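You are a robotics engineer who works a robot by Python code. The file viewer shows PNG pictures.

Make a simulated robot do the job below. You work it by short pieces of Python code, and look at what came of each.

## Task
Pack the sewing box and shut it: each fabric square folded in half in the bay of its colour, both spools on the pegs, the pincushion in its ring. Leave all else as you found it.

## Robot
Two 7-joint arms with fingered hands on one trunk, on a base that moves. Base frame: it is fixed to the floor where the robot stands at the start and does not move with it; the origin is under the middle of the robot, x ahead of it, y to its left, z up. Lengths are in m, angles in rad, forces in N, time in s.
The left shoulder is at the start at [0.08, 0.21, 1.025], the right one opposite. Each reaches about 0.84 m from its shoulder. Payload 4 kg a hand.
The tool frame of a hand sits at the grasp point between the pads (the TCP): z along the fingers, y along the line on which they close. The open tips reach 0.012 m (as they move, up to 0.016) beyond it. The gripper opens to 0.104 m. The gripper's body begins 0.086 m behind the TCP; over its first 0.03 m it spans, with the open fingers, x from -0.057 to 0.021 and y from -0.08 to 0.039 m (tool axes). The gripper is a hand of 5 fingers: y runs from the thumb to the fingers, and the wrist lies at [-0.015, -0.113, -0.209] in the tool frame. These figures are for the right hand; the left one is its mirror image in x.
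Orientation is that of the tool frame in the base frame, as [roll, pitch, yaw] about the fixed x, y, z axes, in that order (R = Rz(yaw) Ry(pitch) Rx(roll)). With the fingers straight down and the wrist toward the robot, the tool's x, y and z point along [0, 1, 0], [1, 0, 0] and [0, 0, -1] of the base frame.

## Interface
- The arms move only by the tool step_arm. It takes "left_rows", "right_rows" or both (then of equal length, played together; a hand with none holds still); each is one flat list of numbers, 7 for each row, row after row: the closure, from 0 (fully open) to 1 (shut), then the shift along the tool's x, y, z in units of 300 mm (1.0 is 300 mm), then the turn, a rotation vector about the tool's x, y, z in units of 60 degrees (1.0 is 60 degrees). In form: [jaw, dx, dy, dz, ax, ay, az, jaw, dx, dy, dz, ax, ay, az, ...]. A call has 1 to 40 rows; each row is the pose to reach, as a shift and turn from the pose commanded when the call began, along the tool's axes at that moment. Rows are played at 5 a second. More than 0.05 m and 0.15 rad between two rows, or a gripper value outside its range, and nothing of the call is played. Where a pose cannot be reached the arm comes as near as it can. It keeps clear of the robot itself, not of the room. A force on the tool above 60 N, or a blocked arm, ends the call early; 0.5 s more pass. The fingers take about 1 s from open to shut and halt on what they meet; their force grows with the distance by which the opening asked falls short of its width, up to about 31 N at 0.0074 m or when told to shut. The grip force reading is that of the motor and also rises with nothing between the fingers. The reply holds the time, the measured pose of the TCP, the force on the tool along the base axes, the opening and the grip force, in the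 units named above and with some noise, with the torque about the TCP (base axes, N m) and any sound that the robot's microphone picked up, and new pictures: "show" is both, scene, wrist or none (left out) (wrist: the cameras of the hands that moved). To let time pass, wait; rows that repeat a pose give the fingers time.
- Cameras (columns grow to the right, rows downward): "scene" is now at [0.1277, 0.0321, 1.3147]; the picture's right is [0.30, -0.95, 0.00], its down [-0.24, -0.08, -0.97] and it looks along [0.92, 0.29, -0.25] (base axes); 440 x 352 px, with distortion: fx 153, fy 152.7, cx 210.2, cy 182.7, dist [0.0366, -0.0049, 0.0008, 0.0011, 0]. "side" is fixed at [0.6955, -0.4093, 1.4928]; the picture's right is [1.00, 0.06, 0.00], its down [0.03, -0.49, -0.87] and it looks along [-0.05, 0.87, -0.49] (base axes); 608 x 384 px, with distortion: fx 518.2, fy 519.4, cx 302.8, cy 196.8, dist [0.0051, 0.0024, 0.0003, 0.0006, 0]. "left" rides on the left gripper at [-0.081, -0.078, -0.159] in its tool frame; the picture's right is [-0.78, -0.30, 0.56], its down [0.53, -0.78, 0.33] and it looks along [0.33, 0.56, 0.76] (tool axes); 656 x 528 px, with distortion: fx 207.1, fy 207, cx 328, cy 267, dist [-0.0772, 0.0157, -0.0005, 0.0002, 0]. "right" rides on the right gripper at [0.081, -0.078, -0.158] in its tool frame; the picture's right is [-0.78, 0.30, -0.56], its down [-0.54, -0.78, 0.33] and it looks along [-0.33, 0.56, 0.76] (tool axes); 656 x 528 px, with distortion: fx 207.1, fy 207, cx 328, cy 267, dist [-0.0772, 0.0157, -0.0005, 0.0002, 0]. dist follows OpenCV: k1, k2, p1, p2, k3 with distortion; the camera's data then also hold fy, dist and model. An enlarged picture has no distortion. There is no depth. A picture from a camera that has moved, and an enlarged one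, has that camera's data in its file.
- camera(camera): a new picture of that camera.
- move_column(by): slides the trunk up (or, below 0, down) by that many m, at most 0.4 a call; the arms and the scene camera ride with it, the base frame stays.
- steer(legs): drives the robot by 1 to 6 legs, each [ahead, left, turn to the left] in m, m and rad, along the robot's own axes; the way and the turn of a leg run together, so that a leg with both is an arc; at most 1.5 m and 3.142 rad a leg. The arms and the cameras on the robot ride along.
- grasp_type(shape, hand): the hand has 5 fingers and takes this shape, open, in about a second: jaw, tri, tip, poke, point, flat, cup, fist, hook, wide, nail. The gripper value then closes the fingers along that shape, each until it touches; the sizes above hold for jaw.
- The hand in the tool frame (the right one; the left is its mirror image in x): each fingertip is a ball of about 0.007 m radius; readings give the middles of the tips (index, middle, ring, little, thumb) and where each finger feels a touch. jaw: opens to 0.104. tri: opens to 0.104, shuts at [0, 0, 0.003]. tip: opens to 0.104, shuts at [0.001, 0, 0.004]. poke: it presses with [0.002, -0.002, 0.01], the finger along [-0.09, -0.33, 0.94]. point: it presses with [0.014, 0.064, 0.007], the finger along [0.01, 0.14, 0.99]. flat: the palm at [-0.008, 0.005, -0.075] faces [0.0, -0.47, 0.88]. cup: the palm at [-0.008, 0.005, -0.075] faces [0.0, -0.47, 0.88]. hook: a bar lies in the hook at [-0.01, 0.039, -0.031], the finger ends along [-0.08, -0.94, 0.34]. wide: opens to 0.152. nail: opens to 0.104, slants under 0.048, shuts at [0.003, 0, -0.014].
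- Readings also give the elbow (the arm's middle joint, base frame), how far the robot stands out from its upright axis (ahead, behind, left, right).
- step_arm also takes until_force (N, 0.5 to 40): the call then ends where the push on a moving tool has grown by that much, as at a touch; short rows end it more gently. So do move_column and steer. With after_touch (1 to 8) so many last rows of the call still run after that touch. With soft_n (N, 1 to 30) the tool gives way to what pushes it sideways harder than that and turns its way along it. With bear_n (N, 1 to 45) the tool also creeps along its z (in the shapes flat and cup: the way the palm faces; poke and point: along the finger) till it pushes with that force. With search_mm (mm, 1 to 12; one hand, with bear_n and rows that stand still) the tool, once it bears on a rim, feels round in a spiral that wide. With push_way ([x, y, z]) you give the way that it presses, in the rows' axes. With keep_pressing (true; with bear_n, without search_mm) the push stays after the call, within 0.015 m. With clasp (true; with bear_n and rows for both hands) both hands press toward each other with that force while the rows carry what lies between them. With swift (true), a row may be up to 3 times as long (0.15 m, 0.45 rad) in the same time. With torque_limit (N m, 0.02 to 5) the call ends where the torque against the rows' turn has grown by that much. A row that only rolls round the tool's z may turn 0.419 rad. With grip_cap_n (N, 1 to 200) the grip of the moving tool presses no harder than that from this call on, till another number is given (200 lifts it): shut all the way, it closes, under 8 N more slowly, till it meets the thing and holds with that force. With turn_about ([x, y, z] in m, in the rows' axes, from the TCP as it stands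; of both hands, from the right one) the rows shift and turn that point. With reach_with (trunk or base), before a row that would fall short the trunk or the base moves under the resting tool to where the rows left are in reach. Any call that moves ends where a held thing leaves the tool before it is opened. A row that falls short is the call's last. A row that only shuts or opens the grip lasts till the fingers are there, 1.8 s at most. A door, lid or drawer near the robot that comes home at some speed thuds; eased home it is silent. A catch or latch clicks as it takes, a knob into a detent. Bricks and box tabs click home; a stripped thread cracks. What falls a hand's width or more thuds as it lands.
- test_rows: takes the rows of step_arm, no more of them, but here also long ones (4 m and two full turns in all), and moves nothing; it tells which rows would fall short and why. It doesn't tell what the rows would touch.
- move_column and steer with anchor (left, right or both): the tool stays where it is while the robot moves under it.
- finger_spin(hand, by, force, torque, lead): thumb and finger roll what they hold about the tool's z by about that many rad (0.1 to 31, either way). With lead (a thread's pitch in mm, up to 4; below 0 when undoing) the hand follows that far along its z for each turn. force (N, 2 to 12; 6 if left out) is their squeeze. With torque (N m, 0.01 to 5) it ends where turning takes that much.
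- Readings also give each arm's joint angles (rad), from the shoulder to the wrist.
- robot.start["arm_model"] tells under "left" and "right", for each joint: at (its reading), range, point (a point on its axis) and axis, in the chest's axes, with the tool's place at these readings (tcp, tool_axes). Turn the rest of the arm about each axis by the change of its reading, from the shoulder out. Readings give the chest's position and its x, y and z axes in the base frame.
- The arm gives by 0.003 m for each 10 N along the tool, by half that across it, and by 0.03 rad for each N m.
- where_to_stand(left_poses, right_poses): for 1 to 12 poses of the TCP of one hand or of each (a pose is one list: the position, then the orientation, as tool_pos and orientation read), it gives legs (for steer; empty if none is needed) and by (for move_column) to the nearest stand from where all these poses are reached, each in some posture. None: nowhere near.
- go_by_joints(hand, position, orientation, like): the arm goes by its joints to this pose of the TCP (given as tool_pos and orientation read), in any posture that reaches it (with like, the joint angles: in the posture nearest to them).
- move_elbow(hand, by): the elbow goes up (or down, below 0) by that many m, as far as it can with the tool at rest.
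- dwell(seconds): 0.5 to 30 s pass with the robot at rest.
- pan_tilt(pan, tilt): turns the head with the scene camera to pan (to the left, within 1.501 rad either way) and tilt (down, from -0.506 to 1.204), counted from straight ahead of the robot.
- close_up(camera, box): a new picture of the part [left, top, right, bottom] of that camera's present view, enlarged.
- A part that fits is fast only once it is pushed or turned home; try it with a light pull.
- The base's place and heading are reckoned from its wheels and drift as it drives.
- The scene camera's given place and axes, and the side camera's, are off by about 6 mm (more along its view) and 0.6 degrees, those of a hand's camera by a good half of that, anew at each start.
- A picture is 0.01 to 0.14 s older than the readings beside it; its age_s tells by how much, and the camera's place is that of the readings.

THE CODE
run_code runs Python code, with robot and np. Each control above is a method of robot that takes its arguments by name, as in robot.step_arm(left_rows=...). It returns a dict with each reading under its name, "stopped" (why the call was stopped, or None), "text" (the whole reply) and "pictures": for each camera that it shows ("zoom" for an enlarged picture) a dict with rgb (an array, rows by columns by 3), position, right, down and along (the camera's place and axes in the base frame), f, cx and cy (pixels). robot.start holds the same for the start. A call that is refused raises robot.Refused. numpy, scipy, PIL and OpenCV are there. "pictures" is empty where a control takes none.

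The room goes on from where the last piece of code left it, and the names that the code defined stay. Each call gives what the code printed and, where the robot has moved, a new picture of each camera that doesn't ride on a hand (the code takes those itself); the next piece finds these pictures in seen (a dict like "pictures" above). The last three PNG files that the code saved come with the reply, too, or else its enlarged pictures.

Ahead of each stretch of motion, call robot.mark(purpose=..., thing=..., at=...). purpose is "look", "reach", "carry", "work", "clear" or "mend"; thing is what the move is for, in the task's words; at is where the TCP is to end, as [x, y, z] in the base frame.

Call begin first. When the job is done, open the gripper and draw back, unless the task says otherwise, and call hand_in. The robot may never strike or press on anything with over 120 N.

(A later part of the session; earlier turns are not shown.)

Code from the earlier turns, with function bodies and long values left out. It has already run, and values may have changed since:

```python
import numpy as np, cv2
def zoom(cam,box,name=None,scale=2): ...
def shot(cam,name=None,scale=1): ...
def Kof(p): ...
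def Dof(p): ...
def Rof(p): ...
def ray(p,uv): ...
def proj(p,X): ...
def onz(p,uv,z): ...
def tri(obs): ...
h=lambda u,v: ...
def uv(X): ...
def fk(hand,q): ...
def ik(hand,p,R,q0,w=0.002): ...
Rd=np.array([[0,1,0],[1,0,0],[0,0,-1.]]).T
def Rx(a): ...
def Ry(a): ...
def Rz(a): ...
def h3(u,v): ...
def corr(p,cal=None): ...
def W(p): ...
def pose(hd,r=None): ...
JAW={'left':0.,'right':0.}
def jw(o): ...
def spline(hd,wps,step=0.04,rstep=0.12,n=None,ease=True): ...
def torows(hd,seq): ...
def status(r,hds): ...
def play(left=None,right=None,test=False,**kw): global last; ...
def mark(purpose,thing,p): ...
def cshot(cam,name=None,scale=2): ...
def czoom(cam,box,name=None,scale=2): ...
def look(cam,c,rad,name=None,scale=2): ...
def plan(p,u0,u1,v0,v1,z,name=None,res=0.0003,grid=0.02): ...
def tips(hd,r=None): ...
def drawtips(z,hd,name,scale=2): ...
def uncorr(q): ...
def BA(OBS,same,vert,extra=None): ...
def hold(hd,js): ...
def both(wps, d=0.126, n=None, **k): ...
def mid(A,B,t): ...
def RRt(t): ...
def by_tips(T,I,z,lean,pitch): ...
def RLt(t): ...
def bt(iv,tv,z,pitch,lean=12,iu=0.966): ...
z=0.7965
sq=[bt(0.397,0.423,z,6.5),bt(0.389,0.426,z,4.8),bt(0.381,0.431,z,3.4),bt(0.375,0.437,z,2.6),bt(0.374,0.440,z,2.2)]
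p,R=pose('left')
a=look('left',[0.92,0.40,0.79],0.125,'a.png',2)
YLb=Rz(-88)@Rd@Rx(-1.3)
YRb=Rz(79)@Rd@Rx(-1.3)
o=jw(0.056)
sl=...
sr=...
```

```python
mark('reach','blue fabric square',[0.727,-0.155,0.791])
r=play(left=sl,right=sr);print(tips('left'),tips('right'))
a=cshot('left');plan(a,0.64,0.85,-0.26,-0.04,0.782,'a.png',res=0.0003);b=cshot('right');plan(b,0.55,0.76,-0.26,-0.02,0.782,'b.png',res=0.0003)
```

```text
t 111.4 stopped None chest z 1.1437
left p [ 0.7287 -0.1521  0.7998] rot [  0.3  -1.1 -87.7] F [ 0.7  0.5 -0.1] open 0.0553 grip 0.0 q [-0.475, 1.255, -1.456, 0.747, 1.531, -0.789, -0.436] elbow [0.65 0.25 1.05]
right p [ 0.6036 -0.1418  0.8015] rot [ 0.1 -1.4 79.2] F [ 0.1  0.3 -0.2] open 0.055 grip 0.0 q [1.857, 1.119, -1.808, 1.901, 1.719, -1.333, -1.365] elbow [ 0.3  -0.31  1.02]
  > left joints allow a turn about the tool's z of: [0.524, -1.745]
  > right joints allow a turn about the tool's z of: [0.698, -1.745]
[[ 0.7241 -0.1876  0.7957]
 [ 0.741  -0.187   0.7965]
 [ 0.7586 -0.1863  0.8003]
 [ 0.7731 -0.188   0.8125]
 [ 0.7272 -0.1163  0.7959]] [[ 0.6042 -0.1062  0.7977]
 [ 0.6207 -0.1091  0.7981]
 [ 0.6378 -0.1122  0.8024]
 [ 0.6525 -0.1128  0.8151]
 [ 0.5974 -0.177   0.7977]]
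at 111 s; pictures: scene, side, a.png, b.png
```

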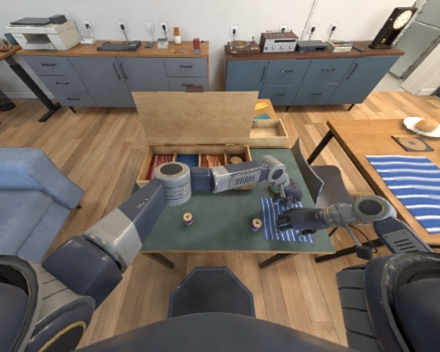

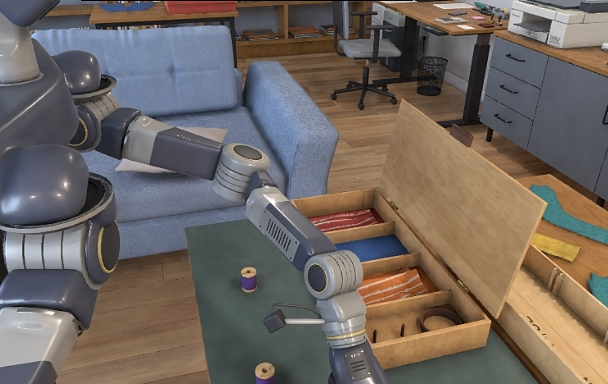

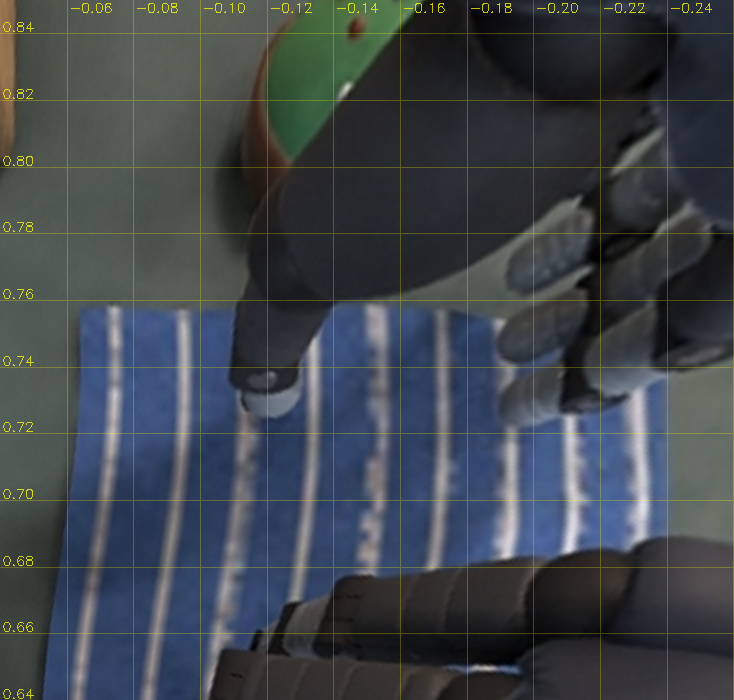

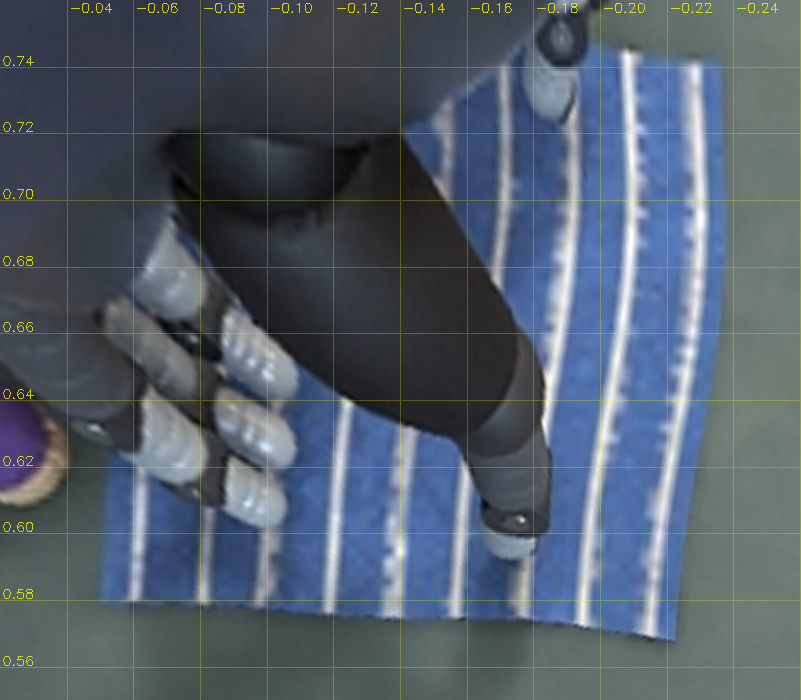

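```python
r=play(left=[([0.727,-0.156,0.795],YLb,JAW['left'])]*4,right=[([0.603,-0.142,0.795],YRb,JAW['right'])]*4,bear_n=4,grip_cap_n=10)
print(tips('left'),tips('right'))
pl,Rl=pose('left');pr,Rr=pose('right')
os_=(0.051,0.045,0.038,0.031)
sl=[(pl+[0,-(0.056-o)/2,0],Rl,jw(o)) for o in os_]
sr=[(pr+[0,-(0.056-o)/2*1.25,0],Rr,jw(o)) for o in os_]
t=play(left=sl,right=sr,test=True)
if 'every row is in reach' in t['text']:
    r=play(left=sl,right=sr,bear_n=4);print(tips('left'),tips('right'))
look('left',[0.71,-0.16,0.79],0.07,'a.png',1);look('right',[0.61,-0.15,0.79],0.07,'b.png',1);look('scene',[0.66,-0.15,0.79],0.11,'c.png');
```

```text
t 112.7 stopped None chest z 1.1443
left p [ 0.7276 -0.1567  0.7935] rot [ -0.3  -1.2 -88.1] F [-0.2  1.1  6.5] open 0.0574 grip 0.0 q [-0.503, 1.241, -1.429, 0.693, 1.555, -0.791, -0.489] elbow [0.64 0.25 1.04]
right p [ 0.6027 -0.1417  0.7924] rot [-0.1 -1.1 79.2] F [-0.8  0.3  3.9] open 0.0555 grip 0.1 q [1.859, 1.105, -1.827, 1.888, 1.698, -1.321, -1.375] elbow [ 0.3  -0.31  1.01]
  > left_mean force: [0.09, 0.17, 3.81]
  > left_touch: [-, -, -, -, [-0.0029, -0.041, 0.0125]]
  > right_mean force: [0.0, 0.07, 3.71]
  > left joints allow a turn about the tool's z of: [0.349, -1.745]
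  > right joints allow a turn about the tool's z of: [0.698, -1.745]
[[ 0.7226 -0.1922  0.7896]
 [ 0.7396 -0.1917  0.7902]
 [ 0.7573 -0.1912  0.7938]
 [ 0.7719 -0.1929  0.8058]
 [ 0.7256 -0.1195  0.7901]] [[ 0.6033 -0.1061  0.7883]
 [ 0.6198 -0.109   0.7888]
 [ 0.6369 -0.1121  0.7932]
 [ 0.6516 -0.1126  0.8059]
 [ 0.5965 -0.1769  0.7888]]
4 rows: every row is in reach
left fingertips at the last pose, as now bent (base frame): [[0.749, 0.045, 0.787], [0.765, 0.051, 0.787], [0.781, 0.057, 0.791], [0.796, 0.06, 0.803], [0.729, 0.115, 0.786]]
right fingertips at the last pose, as now bent (base frame): [[0.61, 0.082, 0.788], [0.627, 0.086, 0.788], [0.643, 0.088, 0.792], [0.658, 0.093, 0.804], [0.626, 0.014, 0.787]]
t 114.0 stopped None chest z 1.1442
left p [ 0.7277 -0.1697  0.7912] rot [ -0.3  -1.5 -88.3] F [ 0.1 -0.3 -0.2] open 0.0278 grip 5.7 q [-0.559, 1.243, -1.403, 0.618, 1.571, -0.787, -0.527] elbow [0.64 0.23 1.05]
right p [ 0.6026 -0.1573  0.7917] rot [ 0.  -1.4 79.3] F [-1.1 -0.7  3.7] open 0.0315 grip 5.0 q [1.868, 1.11, -1.808, 1.847, 1.724, -1.349, -1.424] elbow [ 0.3  -0.31  1.01]
  > left joints allow a turn about the tool's z of: [0.349, -1.745]
  > right joints allow a turn about the tool's z of: [0.698, -1.745]
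[[ 0.7225 -0.1854  0.7893]
 [ 0.7392 -0.1892  0.7884]
 [ 0.7561 -0.1875  0.7916]
 [ 0.771  -0.1886  0.8035]
 [ 0.726  -0.158   0.7906]] [[ 0.5999 -0.1349  0.7886]
 [ 0.6177 -0.1359  0.789 ]
 [ 0.6332 -0.1429  0.7919]
 [ 0.6484 -0.144   0.8045]
 [ 0.5981 -0.1746  0.7897]]
at 114 s; pictures: scene, side, a.png, b.png, c.png
```

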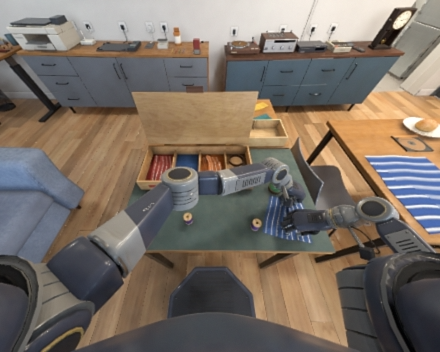

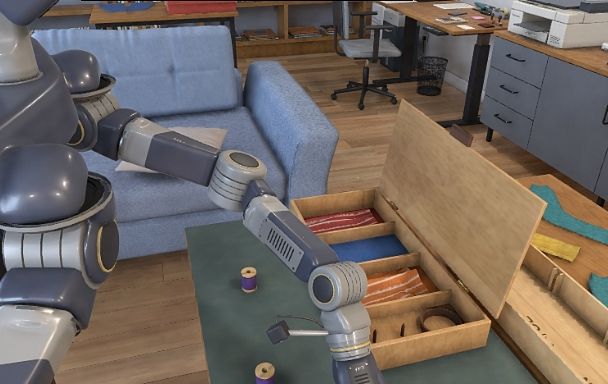

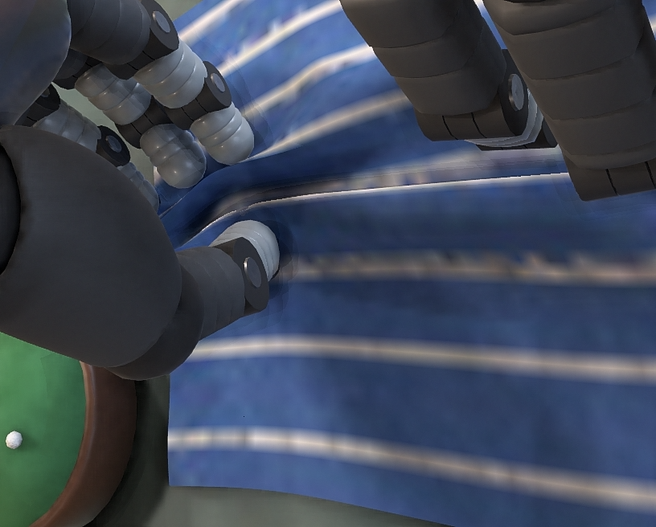

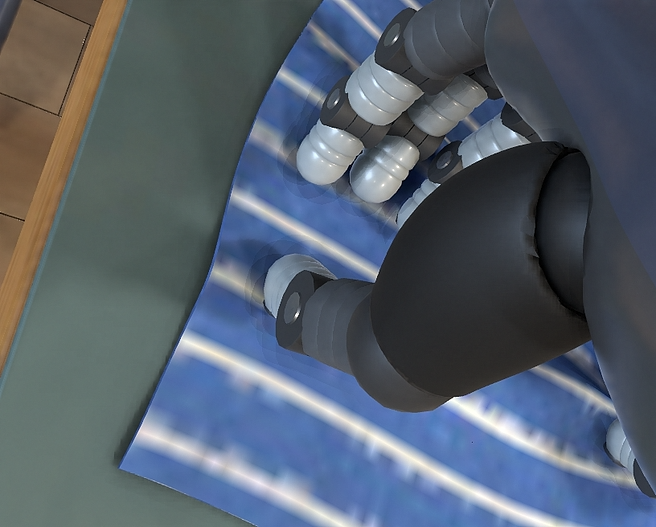

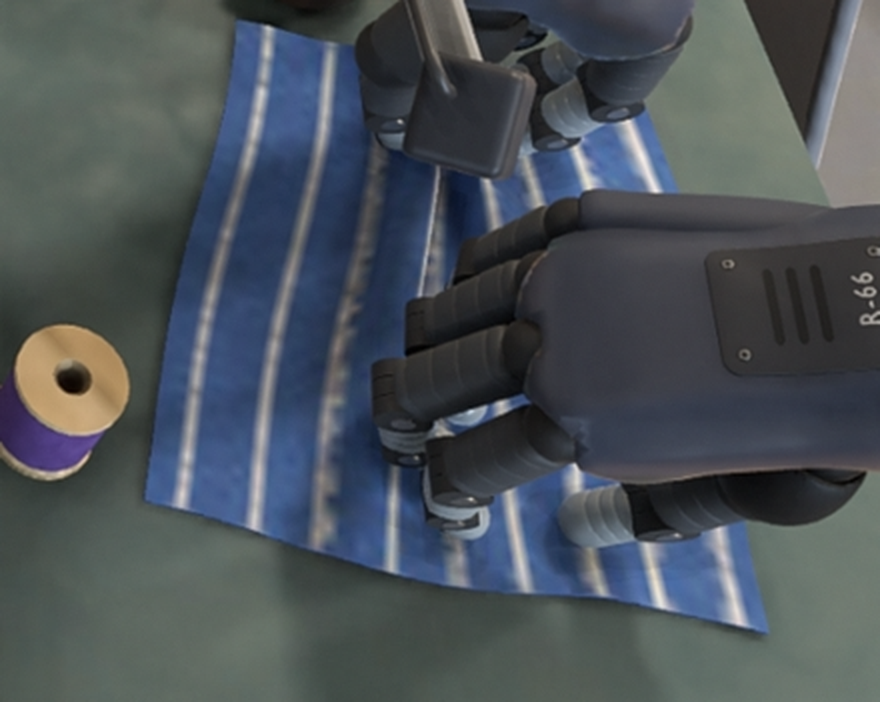

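```python
a=look('left',[0.715,-0.165,0.79],0.045,'a.png',2);c=cshot('left');plan(c,0.62,0.80,-0.26,-0.04,0.782,'b.png',res=0.00025);s_=look('scene',[0.66,-0.15,0.79],0.13);plan(s_,0.55,0.80,-0.26,-0.02,0.782,'c.png',res=0.0003);
```

```text
at 114 s; pictures: a.png, b.png, c.png
```

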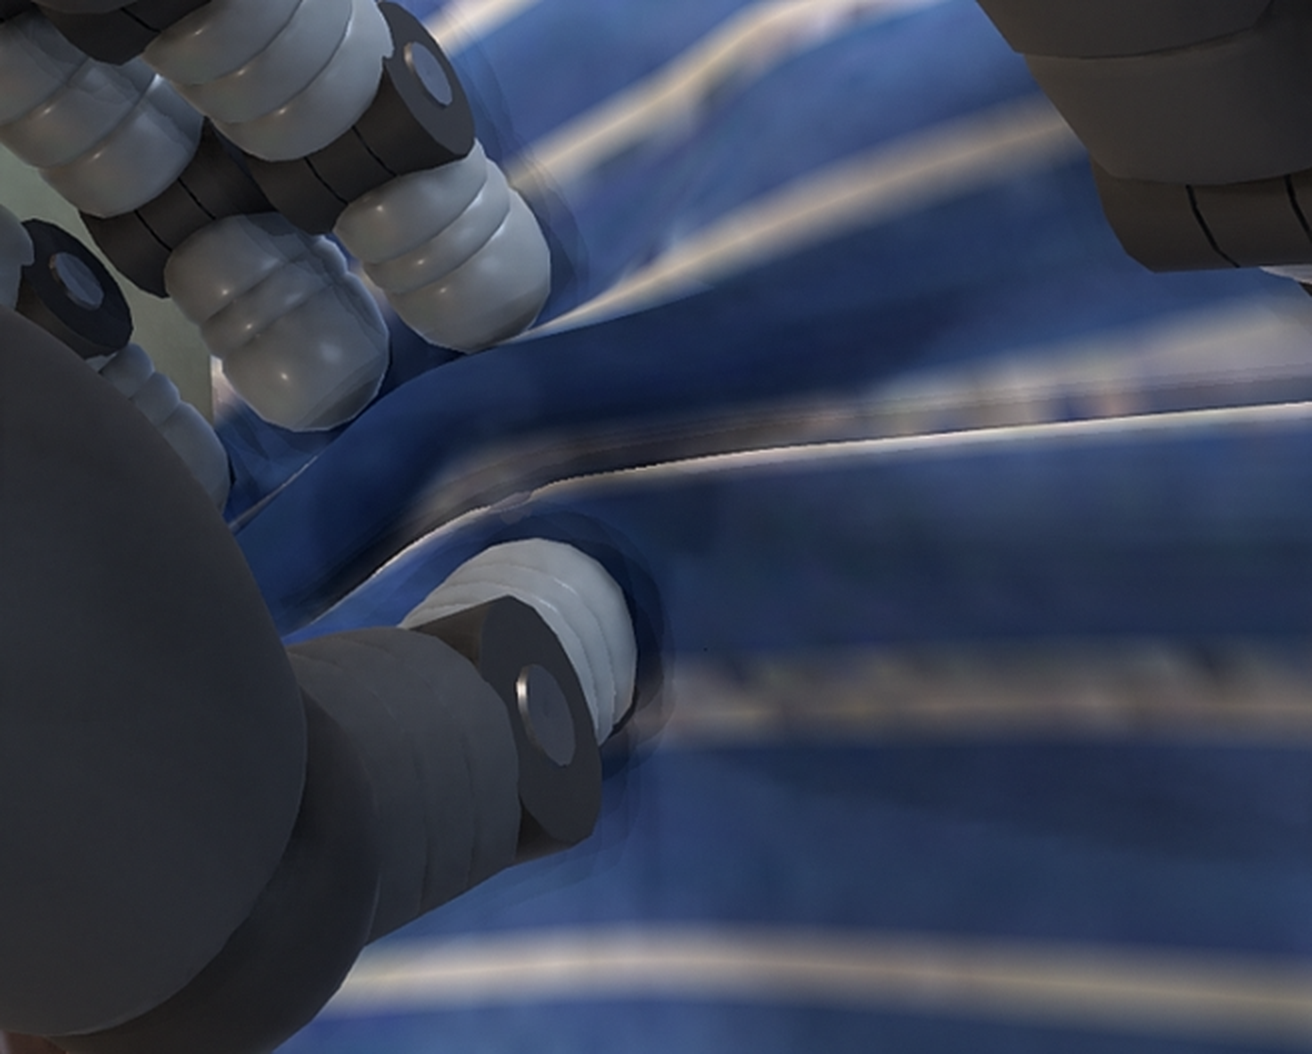

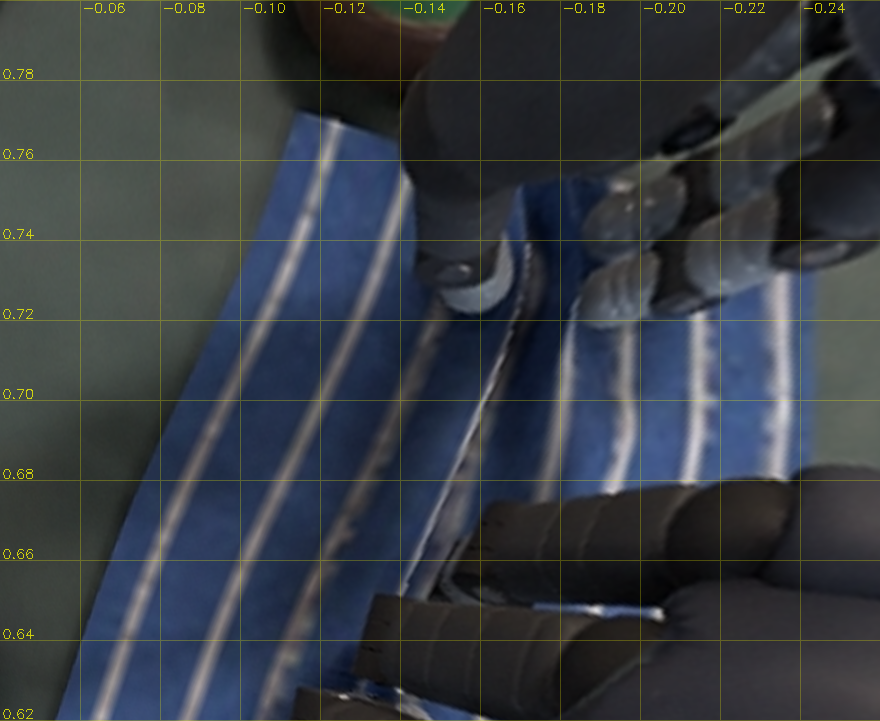

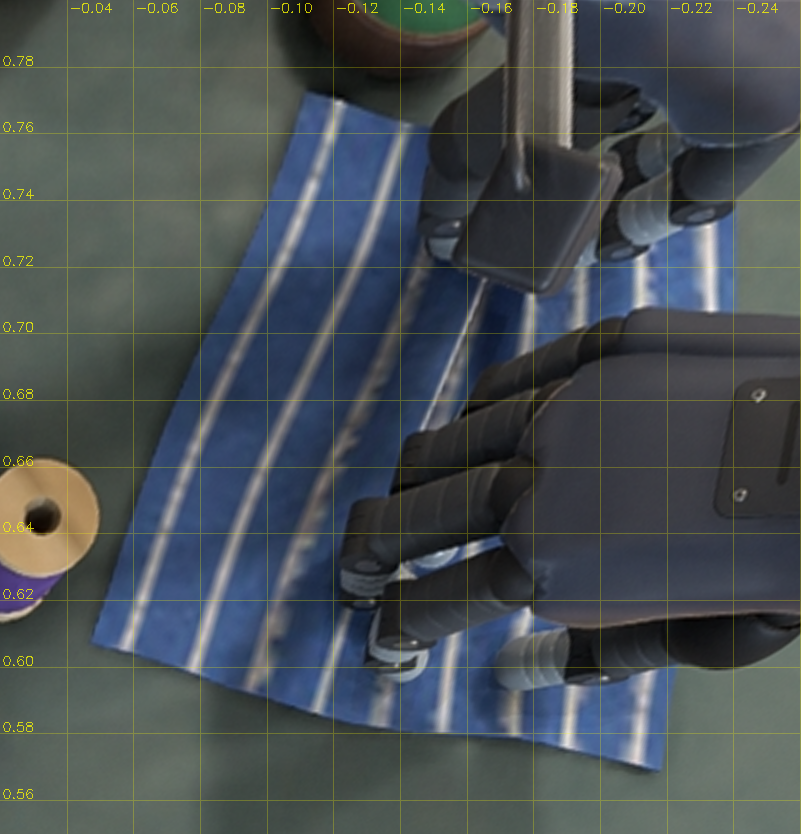

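```python
mark('mend','blue fabric square',[0.727,-0.157,0.792])
pl,Rl=pose('left');pr,Rr=pose('right')
ks=(0.3,0.6,0.85,1,1)
sl=[(pl+k*np.array([0,0.012,0]),Rl,jw(0.028+k*0.018)) for k in ks]
sr=[(pr+[0,0.004,0.008],Rr,JAW['right']),([0.603,-0.147,0.808],Rr,jw(0.042)),([0.603,-0.142,0.812],YRb,jw(0.052)),([0.603,-0.141,0.812],YRb,jw(0.056))]
r=play(right=sr,grip_cap_n=14)
r=play(left=sl,bear_n=4,grip_cap_n=14);print(tips('left'))
a=look('left',[0.715,-0.16,0.79],0.06,'a.png',1);c=cshot('left');plan(c,0.62,0.80,-0.26,-0.04,0.782,'b.png',res=0.00025);b=cshot('right');plan(b,0.55,0.76,-0.26,-0.02,0.782,'c.png',res=0.0003);
```

```text
t 116.0 stopped None chest z 1.1445
right p [ 0.6013 -0.1416  0.8112] rot [-0.1 -1.5 78.8] F [-0.4  0.4  0.2] open 0.0553 grip 0.1 q [1.854, 1.152, -1.801, 1.922, 1.749, -1.319, -1.34] elbow [ 0.3  -0.32  1.03]
  > left_touch: [-, -, -, -, [-0.0042, -0.0203, 0.0126]]
  > right joints allow a turn about the tool's z of: [0.698, -1.745]
t 117.5 stopped None chest z 1.1445
left p [ 0.7275 -0.1589  0.7916] rot [ -0.3  -1.5 -88.3] F [ 0.6 -3.2  5.1] open 0.0487 grip 5.7 q [-0.506, 1.232, -1.417, 0.689, 1.546, -0.789, -0.497] elbow [0.65 0.24 1.04]
  > left joints allow a turn about the tool's z of: [0.349, -1.571]
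[[ 0.7217 -0.1888  0.7889]
 [ 0.7402 -0.1887  0.7881]
 [ 0.7558 -0.1893  0.7918]
 [ 0.7699 -0.19    0.8044]
 [ 0.7262 -0.1238  0.7891]]
at 118 s; pictures: scene, side, a.png, b.png, c.png
```

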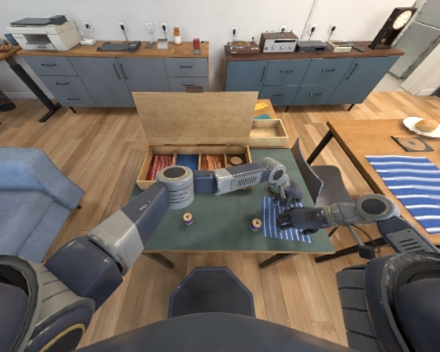

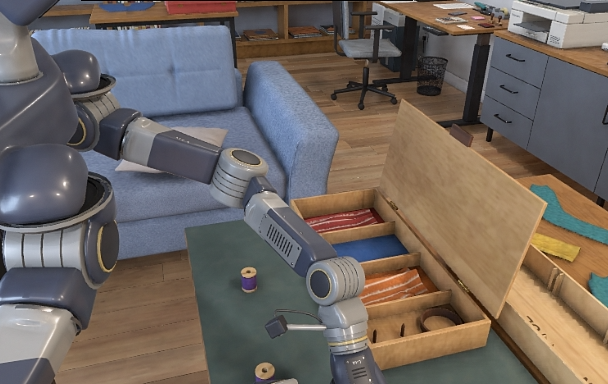

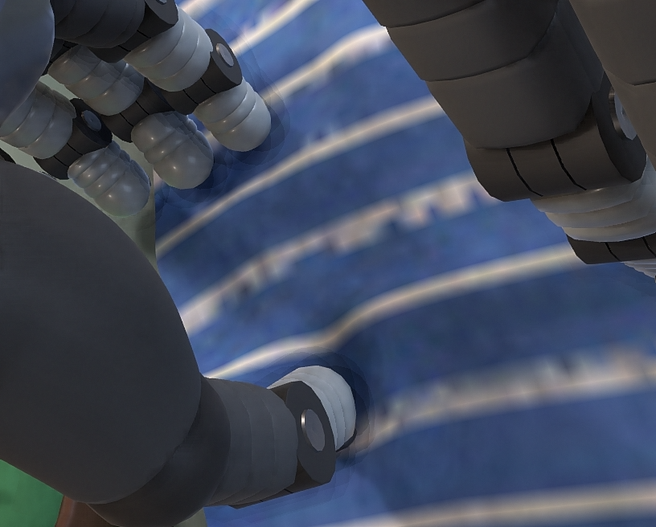

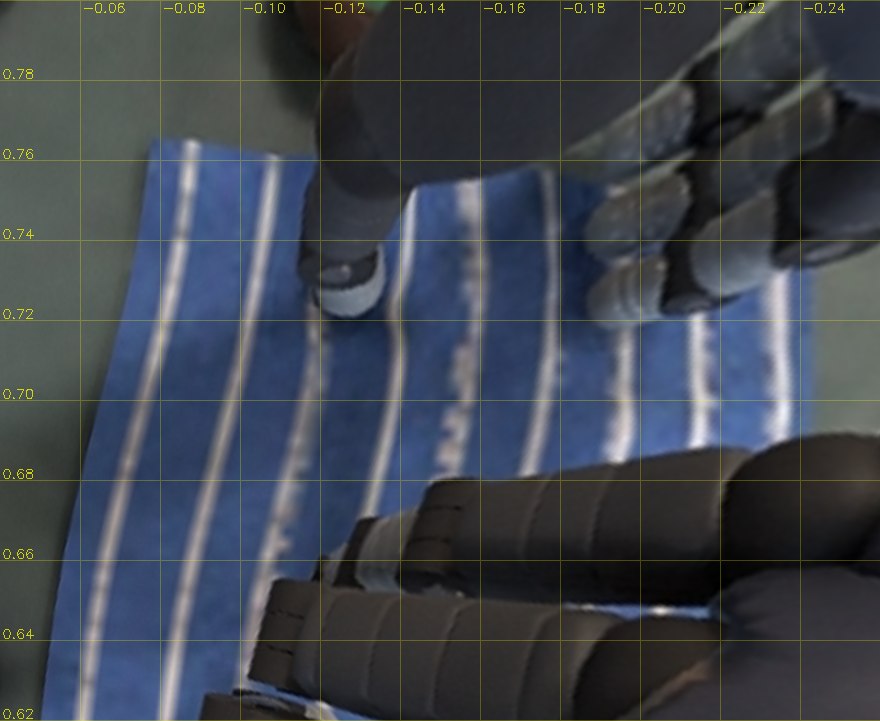

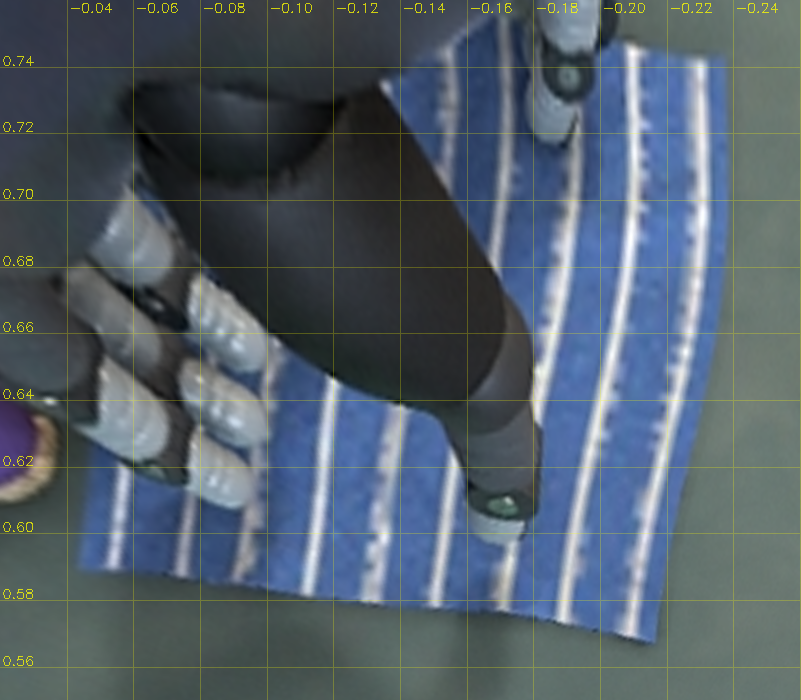

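```python
mark('reach','blue fabric square',[0.727,-0.167,0.794])
pl,Rl=pose('left');Rt=Rl@Rx(-5.5);up=np.array([0,0,0.0028])
sl=[(pl+up,Rt,JAW['left']),(pl+up+[0,-0.003,0],Rt,jw(0.042)),(pl+up+[0,-0.006,0],Rt,jw(0.038)),(pl+up+[0,-0.009,0],Rt,jw(0.034))]
r=play(left=sl,bear_n=3,grip_cap_n=10);print(tips('left'))
a=look('left',[0.715,-0.165,0.79],0.06,'a.png',1);c=cshot('left');plan(c,0.62,0.80,-0.26,-0.04,0.782,'b.png',res=0.00025);b=cshot('right');plan(b,0.55,0.76,-0.26,-0.02,0.782,'c.png',res=0.0003);
```

```text
t 118.8 stopped None chest z 1.1452
left p [ 0.7274 -0.1647  0.7931] rot [ -0.5  -6.8 -88.1] F [ 0.8 -0.6  0.5] open 0.0304 grip 0.1 q [-0.469, 1.189, -1.381, 0.731, 1.553, -0.714, -0.546] elbow [0.64 0.26 1.03]
  > left_touch: [-, -, -, -, [-0.005, -0.0169, 0.0109]]
  > left joints allow a turn about the tool's z of: [0.524, -0.175]
[[ 0.7213 -0.1829  0.7923]
 [ 0.7387 -0.1888  0.7927]
 [ 0.7562 -0.1854  0.7933]
 [ 0.7713 -0.1847  0.8069]
 [ 0.7256 -0.1502  0.7901]]
at 119 s; pictures: scene, side, a.png, b.png, c.png
```

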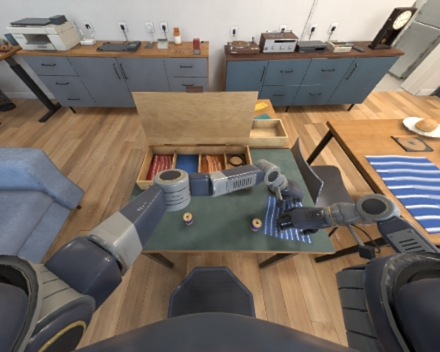

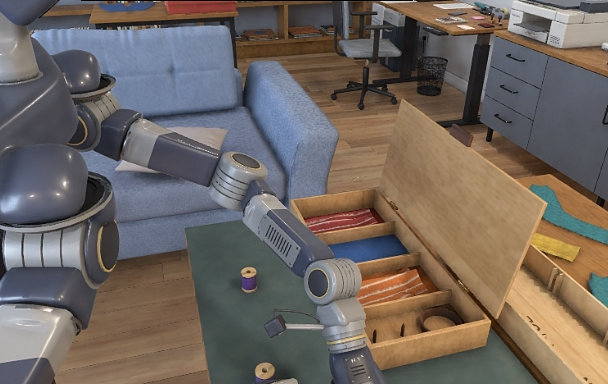

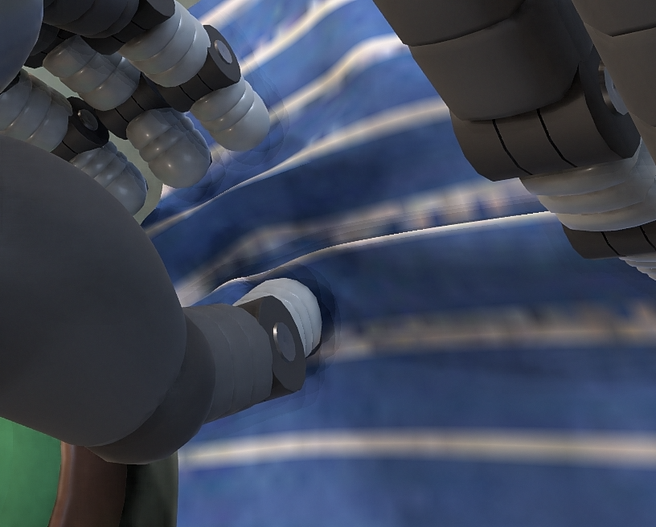

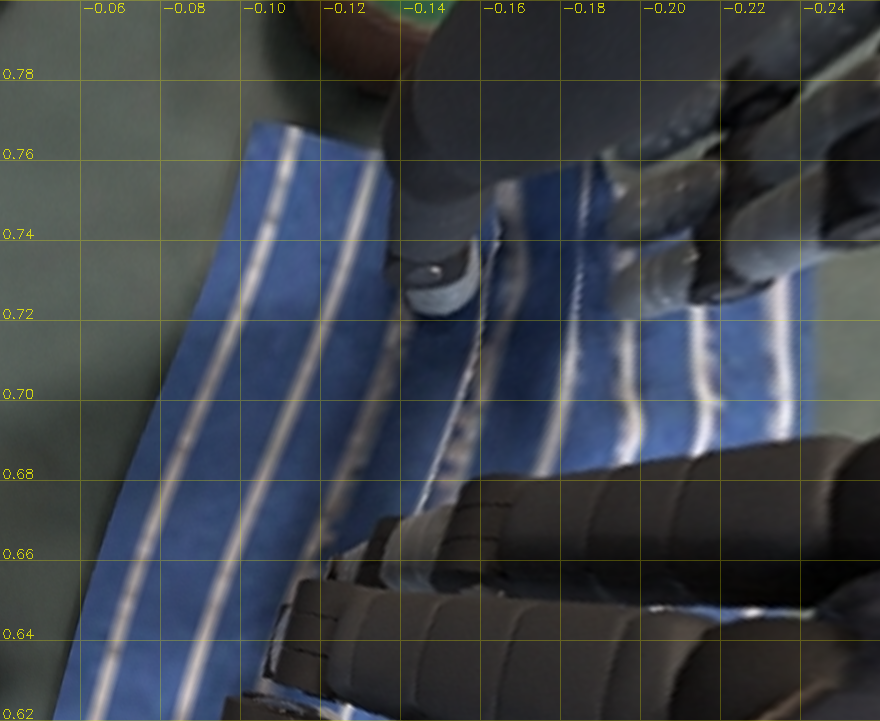

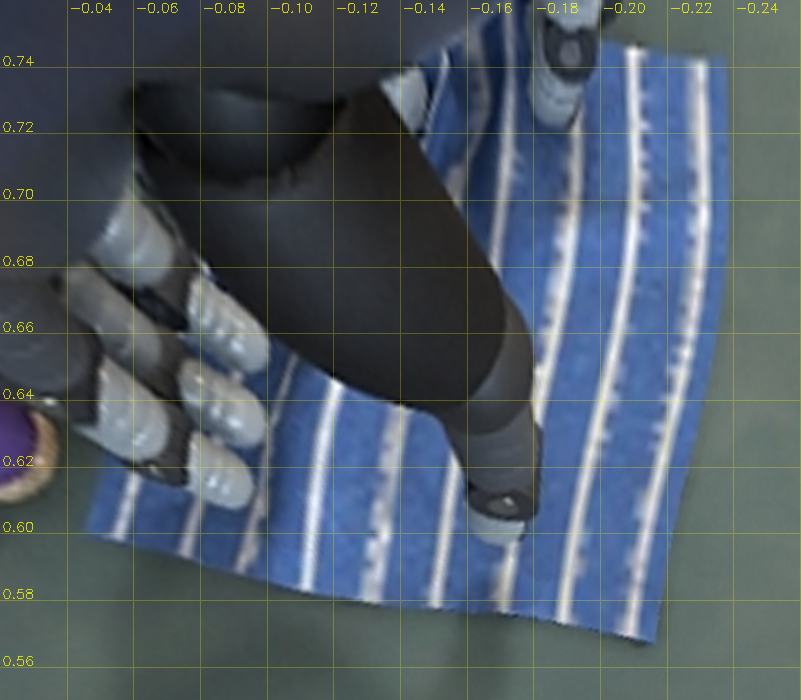

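```python
mark('mend','blue fabric square',[0.727,-0.153,0.792])
pl,Rl=pose('left')
sl=[([0.7275,-0.1675,0.7915],YLb,jw(0.033)),([0.7275,-0.165,0.7915],YLb,jw(0.038)),([0.7275,-0.161,0.7915],YLb,jw(0.045)),([0.7275,-0.157,0.7915],YLb,jw(0.052)),([0.7275,-0.154,0.7915],YLb,jw(0.057)),([0.7275,-0.154,0.7915],YLb,jw(0.057))]
r=play(left=sl,bear_n=4,grip_cap_n=14);print(tips('left'))
a=look('left',[0.715,-0.16,0.79],0.06,'a.png',1);c=cshot('left');plan(c,0.62,0.80,-0.26,-0.04,0.782,'b.png',res=0.00025);b=cshot('right');plan(b,0.55,0.76,-0.26,-0.02,0.782,'c.png',res=0.0003);
```

```text
t 120.8 stopped None chest z 1.1455
left p [ 0.7288 -0.1533  0.7929] rot [  0.5  -1.  -88.3] F [-0.2  3.4  5.3] open 0.0513 grip 9.2 q [-0.49, 1.227, -1.414, 0.717, 1.506, -0.794, -0.475] elbow [0.65 0.25 1.04]
  > left_touch: [-, -, -, -, [-0.0044, -0.0391, 0.0108]]
  > left joints allow a turn about the tool's z of: [0.524, -1.571]
[[ 0.7238 -0.1818  0.7909]
 [ 0.741  -0.1841  0.7902]
 [ 0.7572 -0.1821  0.7925]
 [ 0.7726 -0.1834  0.8059]
 [ 0.7278 -0.1182  0.7892]]
at 122 s; pictures: scene, side, a.png, b.png, c.png
```

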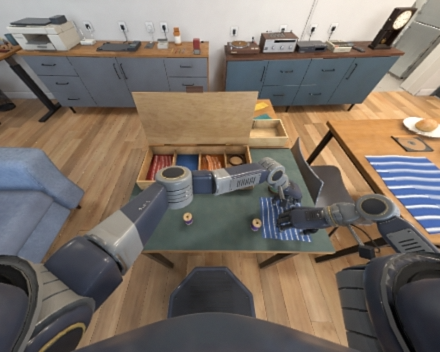

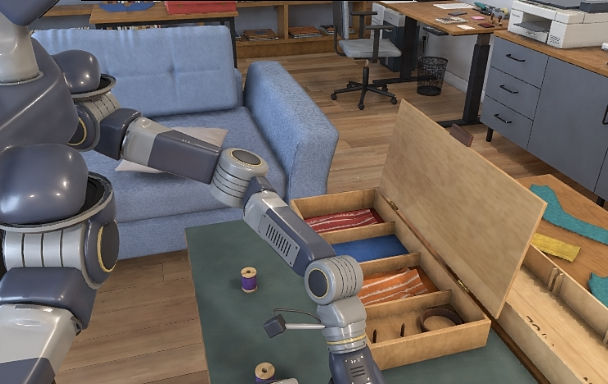

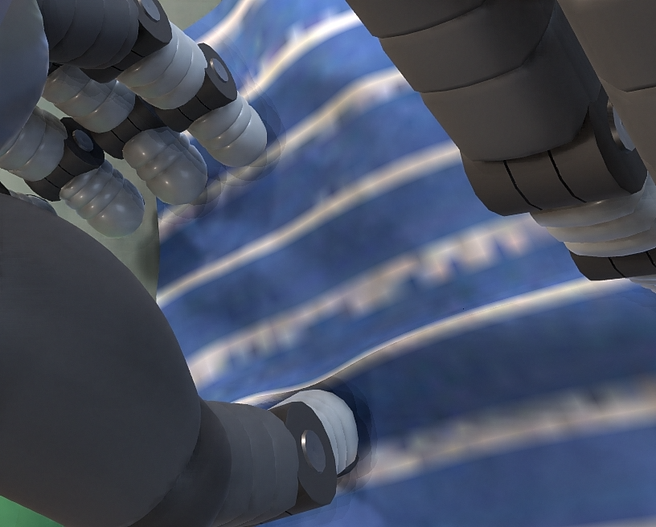

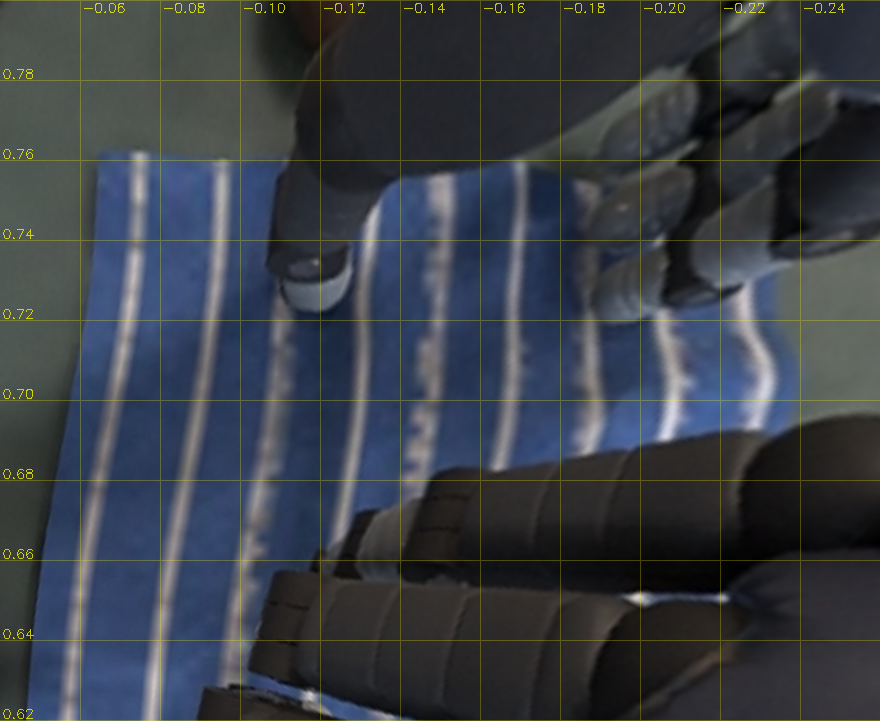

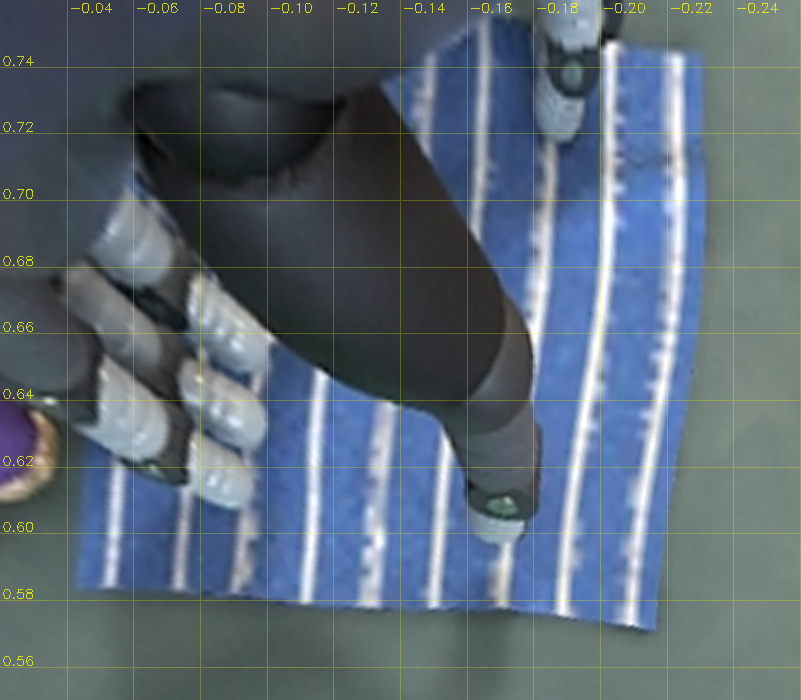

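```python
mark('mend','blue fabric square',[0.727,-0.163,0.794])
pl,Rl=pose('left');Rt=YLb@Rx(-5.5)
sl=[(pl+[0,0,0.008],Rl,JAW['left']),([0.7275,-0.153,0.805],Rt,jw(0.044)),([0.7275,-0.153,0.803],Rt,jw(0.036)),([0.7275,-0.153,0.799],Rt,jw(0.036))]
r=play(left=sl,grip_cap_n=10)
r=play(left=[([0.7275,-0.153,0.797],Rt,JAW['left'])]*3,bear_n=3);print(tips('left'))
pl,Rl=pose('left')
sl=[(pl+[0,-0.003,0],Rl,jw(0.032)),(pl+[0,-0.007,0],Rl,jw(0.028)),(pl+[0,-0.011,0],Rl,jw(0.024))]
r=play(left=sl,bear_n=3);print(tips('left'))
a=look('left',[0.715,-0.16,0.79],0.06,'a.png',1);c=cshot('left');plan(c,0.62,0.80,-0.26,-0.04,0.782,'b.png',res=0.00025);b=cshot('right');plan(b,0.55,0.76,-0.26,-0.02,0.782,'c.png',res=0.0003);
```

```text
t 122.9 stopped None chest z 1.1445
left p [ 0.7269 -0.154   0.7982] rot [ -0.1  -7.1 -88.1] F [-0.4  0.   0.1] open 0.0354 grip 0.1 q [-0.41, 1.175, -1.388, 0.824, 1.494, -0.714, -0.489] elbow [0.65 0.27 1.02]
  > left joints allow a turn about the tool's z of: [0.524, -0.175]
t 123.7 stopped None chest z 1.1445
left p [ 0.7272 -0.1535  0.7952] rot [ -0.1  -7.  -88.1] F [-0.5  1.2  3.6] open 0.0361 grip 0.0 q [-0.414, 1.171, -1.384, 0.815, 1.497, -0.714, -0.497] elbow [0.65 0.27 1.02]
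  > left_mean force: [-0.21, 0.29, 2.43]
  > left_touch: [-, -, -, -, [-0.0042, -0.0289, 0.0118]]
  > right_mean force: [0.4, 0.14, 0.07]
  > left joints allow a turn about the tool's z of: [0.524, -0.175]
[[ 0.7223 -0.1794  0.7947]
 [ 0.7385 -0.1785  0.7945]
 [ 0.7566 -0.1772  0.7964]
 [ 0.7697 -0.1788  0.8112]
 [ 0.7269 -0.1286  0.789 ]]
t 124.8 stopped None chest z 1.1444
left p [ 0.7275 -0.1639  0.7938] rot [ -0.1  -6.7 -87.5] F [-0.6  0.3  0.7] open 0.0243 grip 0.1 q [-0.459, 1.178, -1.368, 0.761, 1.503, -0.712, -0.503] elbow [0.64 0.26 1.03]
  > left joints allow a turn about the tool's z of: [0.524, -0.175]
[[ 0.7233 -0.1803  0.793 ]
 [ 0.7401 -0.1827  0.7929]
 [ 0.7555 -0.1792  0.7946]
 [ 0.7713 -0.1794  0.8083]
 [ 0.7277 -0.1539  0.7929]]
at 125 s; pictures: scene, side, a.png, b.png, c.png
```

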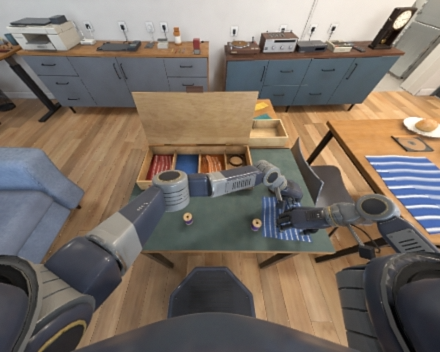

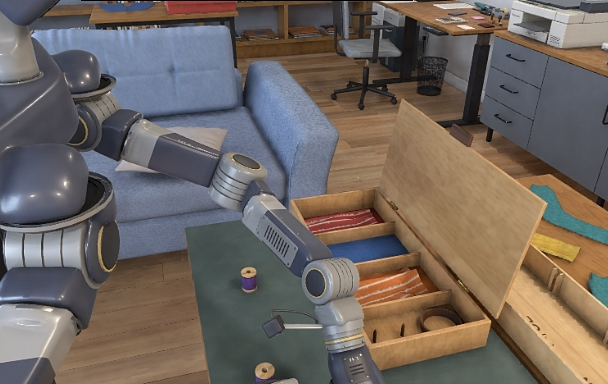

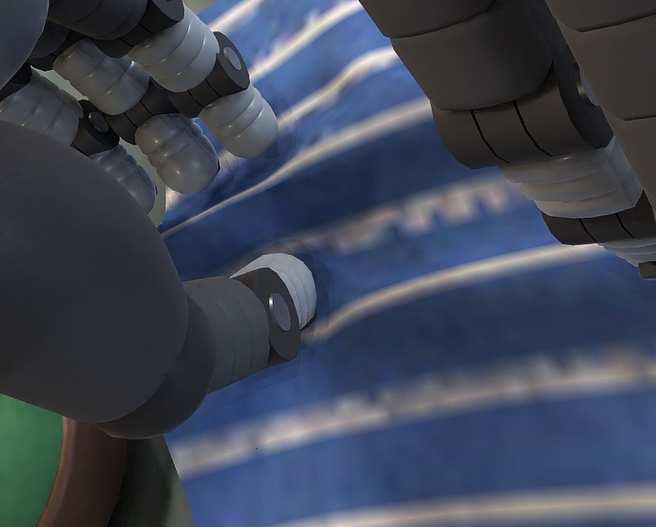

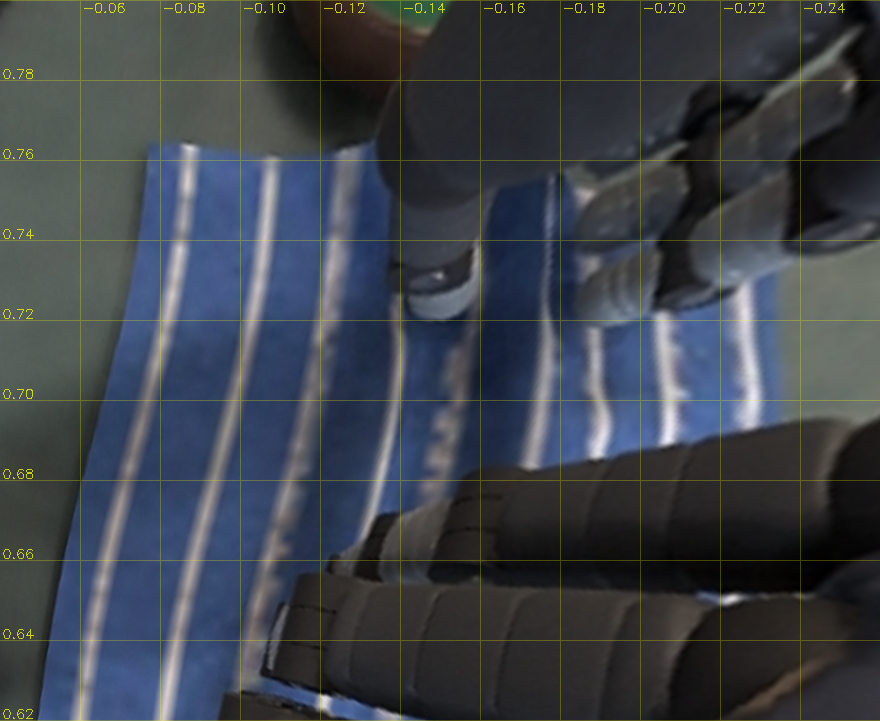

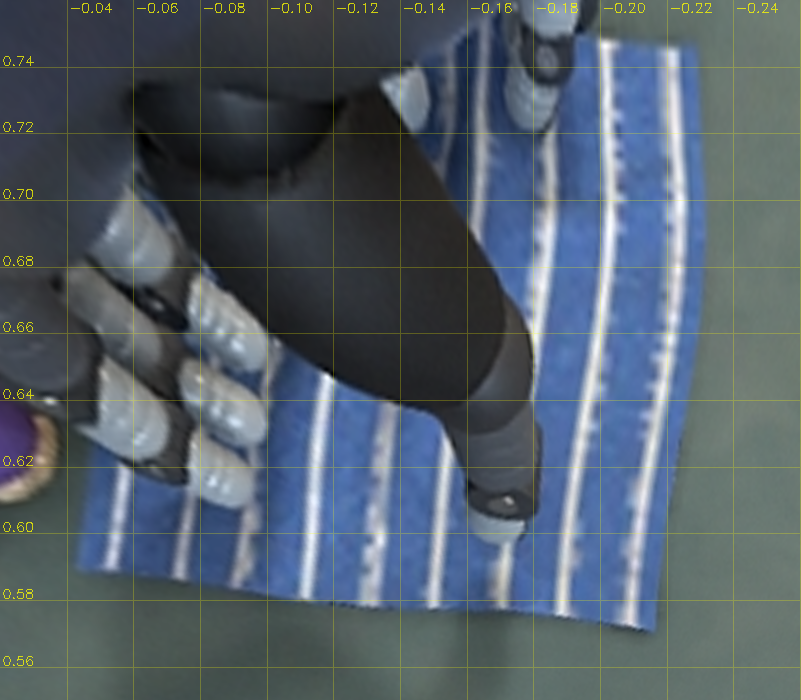

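```python
mark('reach','blue fabric square',[0.727,-0.164,0.792])
pl,Rl=pose('left')
sl=[(pl+[0,0,0.007],Rl,JAW['left']),([0.7275,-0.159,0.806],mid(Rl,YLb,.5),jw(0.04)),([0.7275,-0.154,0.805],YLb,jw(0.053)),([0.7275,-0.154,0.799],YLb,jw(0.053))]
sr=[([0.603,-0.139,0.81],YRb,jw(0.06)),([0.604,-0.136,0.807],YRb,jw(0.065)),([0.604,-0.134,0.803],YRb,jw(0.065)),([0.604,-0.134,0.799],YRb,jw(0.065))]
r=play(left=sl,right=sr,grip_cap_n=10)
r=play(left=[([0.7275,-0.154,0.795],YLb,JAW['left'])]*4,right=[([0.604,-0.134,0.795],YRb,JAW['right'])]*4,bear_n=5.5)
print(tips('left'),tips('right'))
pl,Rl=pose('left');pr,Rr=pose('right')
ks=(0.25,0.5,0.75,1)
sl=[(pl+k*np.array([0,-0.007,0]),Rl,jw(0.053-k*0.029)) for k in ks]
sr=[(pr+k*np.array([0.002,0.004,0]),Rr,jw(0.065-k*0.041)) for k in ks]
r=play(left=sl,right=sr,bear_n=5.5);print(tips('left'),tips('right'))
look('left',[0.715,-0.16,0.79],0.06,'a.png',1);look('right',[0.605,-0.135,0.79],0.06,'b.png',1);look('scene',[0.66,-0.15,0.79],0.11,'c.png');
```

```text
t 126.3 stopped None chest z 1.1445
left p [ 0.7274 -0.1551  0.7997] rot [ -0.2  -1.7 -87.9] F [ 1.1 -0.1  0.3] open 0.0518 grip 0.1 q [-0.48, 1.222, -1.382, 0.742, 1.485, -0.808, -0.461] elbow [0.65 0.25 1.04]
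right p [ 0.6051 -0.1335  0.7996] rot [-0.1 -1.5 78.8] F [ 0.2 -0.1 -0.4] open 0.0653 grip 0.0 q [1.841, 1.124, -1.833, 1.913, 1.712, -1.293, -1.337] elbow [ 0.3  -0.31  1.02]
  > left joints allow a turn about the tool's z of: [0.524, -1.571]
  > right joints allow a turn about the tool's z of: [0.698, -1.571]
t 127.6 stopped None chest z 1.1443
left p [ 0.7263 -0.1533  0.7926] rot [  0.1  -0.8 -88.6] F [-0.5  0.3  6.1] open 0.0531 grip 0.0 q [-0.496, 1.216, -1.379, 0.712, 1.487, -0.813, -0.485] elbow [0.65 0.25 1.04]
right p [ 0.6042 -0.1331  0.7931] rot [-0.1 -0.5 79.2] F [-0.1  1.   6. ] open 0.0649 grip 0.1 q [1.838, 1.117, -1.848, 1.904, 1.689, -1.285, -1.344] elbow [ 0.3  -0.32  1.02]
  > left_mean force: [-0.17, -0.27, 5.66]
  > right_mean force: [0.15, 0.54, 4.97]
  > left joints allow a turn about the tool's z of: [0.524, -1.571]
  > right joints allow a turn about the tool's z of: [0.698, -1.571]
[[ 0.7208 -0.1871  0.7897]
 [ 0.738  -0.1869  0.7894]
 [ 0.7554 -0.1872  0.7919]
 [ 0.7713 -0.1878  0.8047]
 [ 0.7252 -0.1188  0.7894]] [[ 0.6054 -0.0934  0.7899]
 [ 0.6218 -0.0973  0.7896]
 [ 0.6389 -0.1002  0.7935]
 [ 0.6537 -0.0998  0.806 ]
 [ 0.5974 -0.173   0.7901]]
t 128.9 stopped None chest z 1.1443
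left p [ 0.7258 -0.161   0.7929] rot [  0.1  -0.8 -88.5] F [-0.5  2.4  5.6] open 0.0403 grip 10.4 q [-0.524, 1.22, -1.367, 0.677, 1.494, -0.812, -0.497] elbow [0.64 0.24 1.04]
right p [ 0.6059 -0.1304  0.7916] rot [-0.1 -0.8 79.2] F [-1.2 -1.2  1.5] open 0.0336 grip 10.3 q [1.829, 1.11, -1.852, 1.906, 1.682, -1.279, -1.335] elbow [ 0.31 -0.31  1.02]
  > left joints allow a turn about the tool's z of: [0.349, -1.396]
  > right joints allow a turn about the tool's z of: [0.698, -1.571]
[[ 0.7205 -0.1821  0.7888]
 [ 0.7375 -0.1823  0.7897]
 [ 0.7541 -0.1794  0.7922]
 [ 0.7684 -0.181   0.8048]
 [ 0.725  -0.124   0.79  ]] [[ 0.6045 -0.1087  0.7892]
 [ 0.6214 -0.1079  0.7891]
 [ 0.6371 -0.1139  0.7911]
 [ 0.6533 -0.1142  0.8037]
 [ 0.6018 -0.1457  0.7903]]
at 130 s; pictures: scene, side, a.png, b.png, c.png
```

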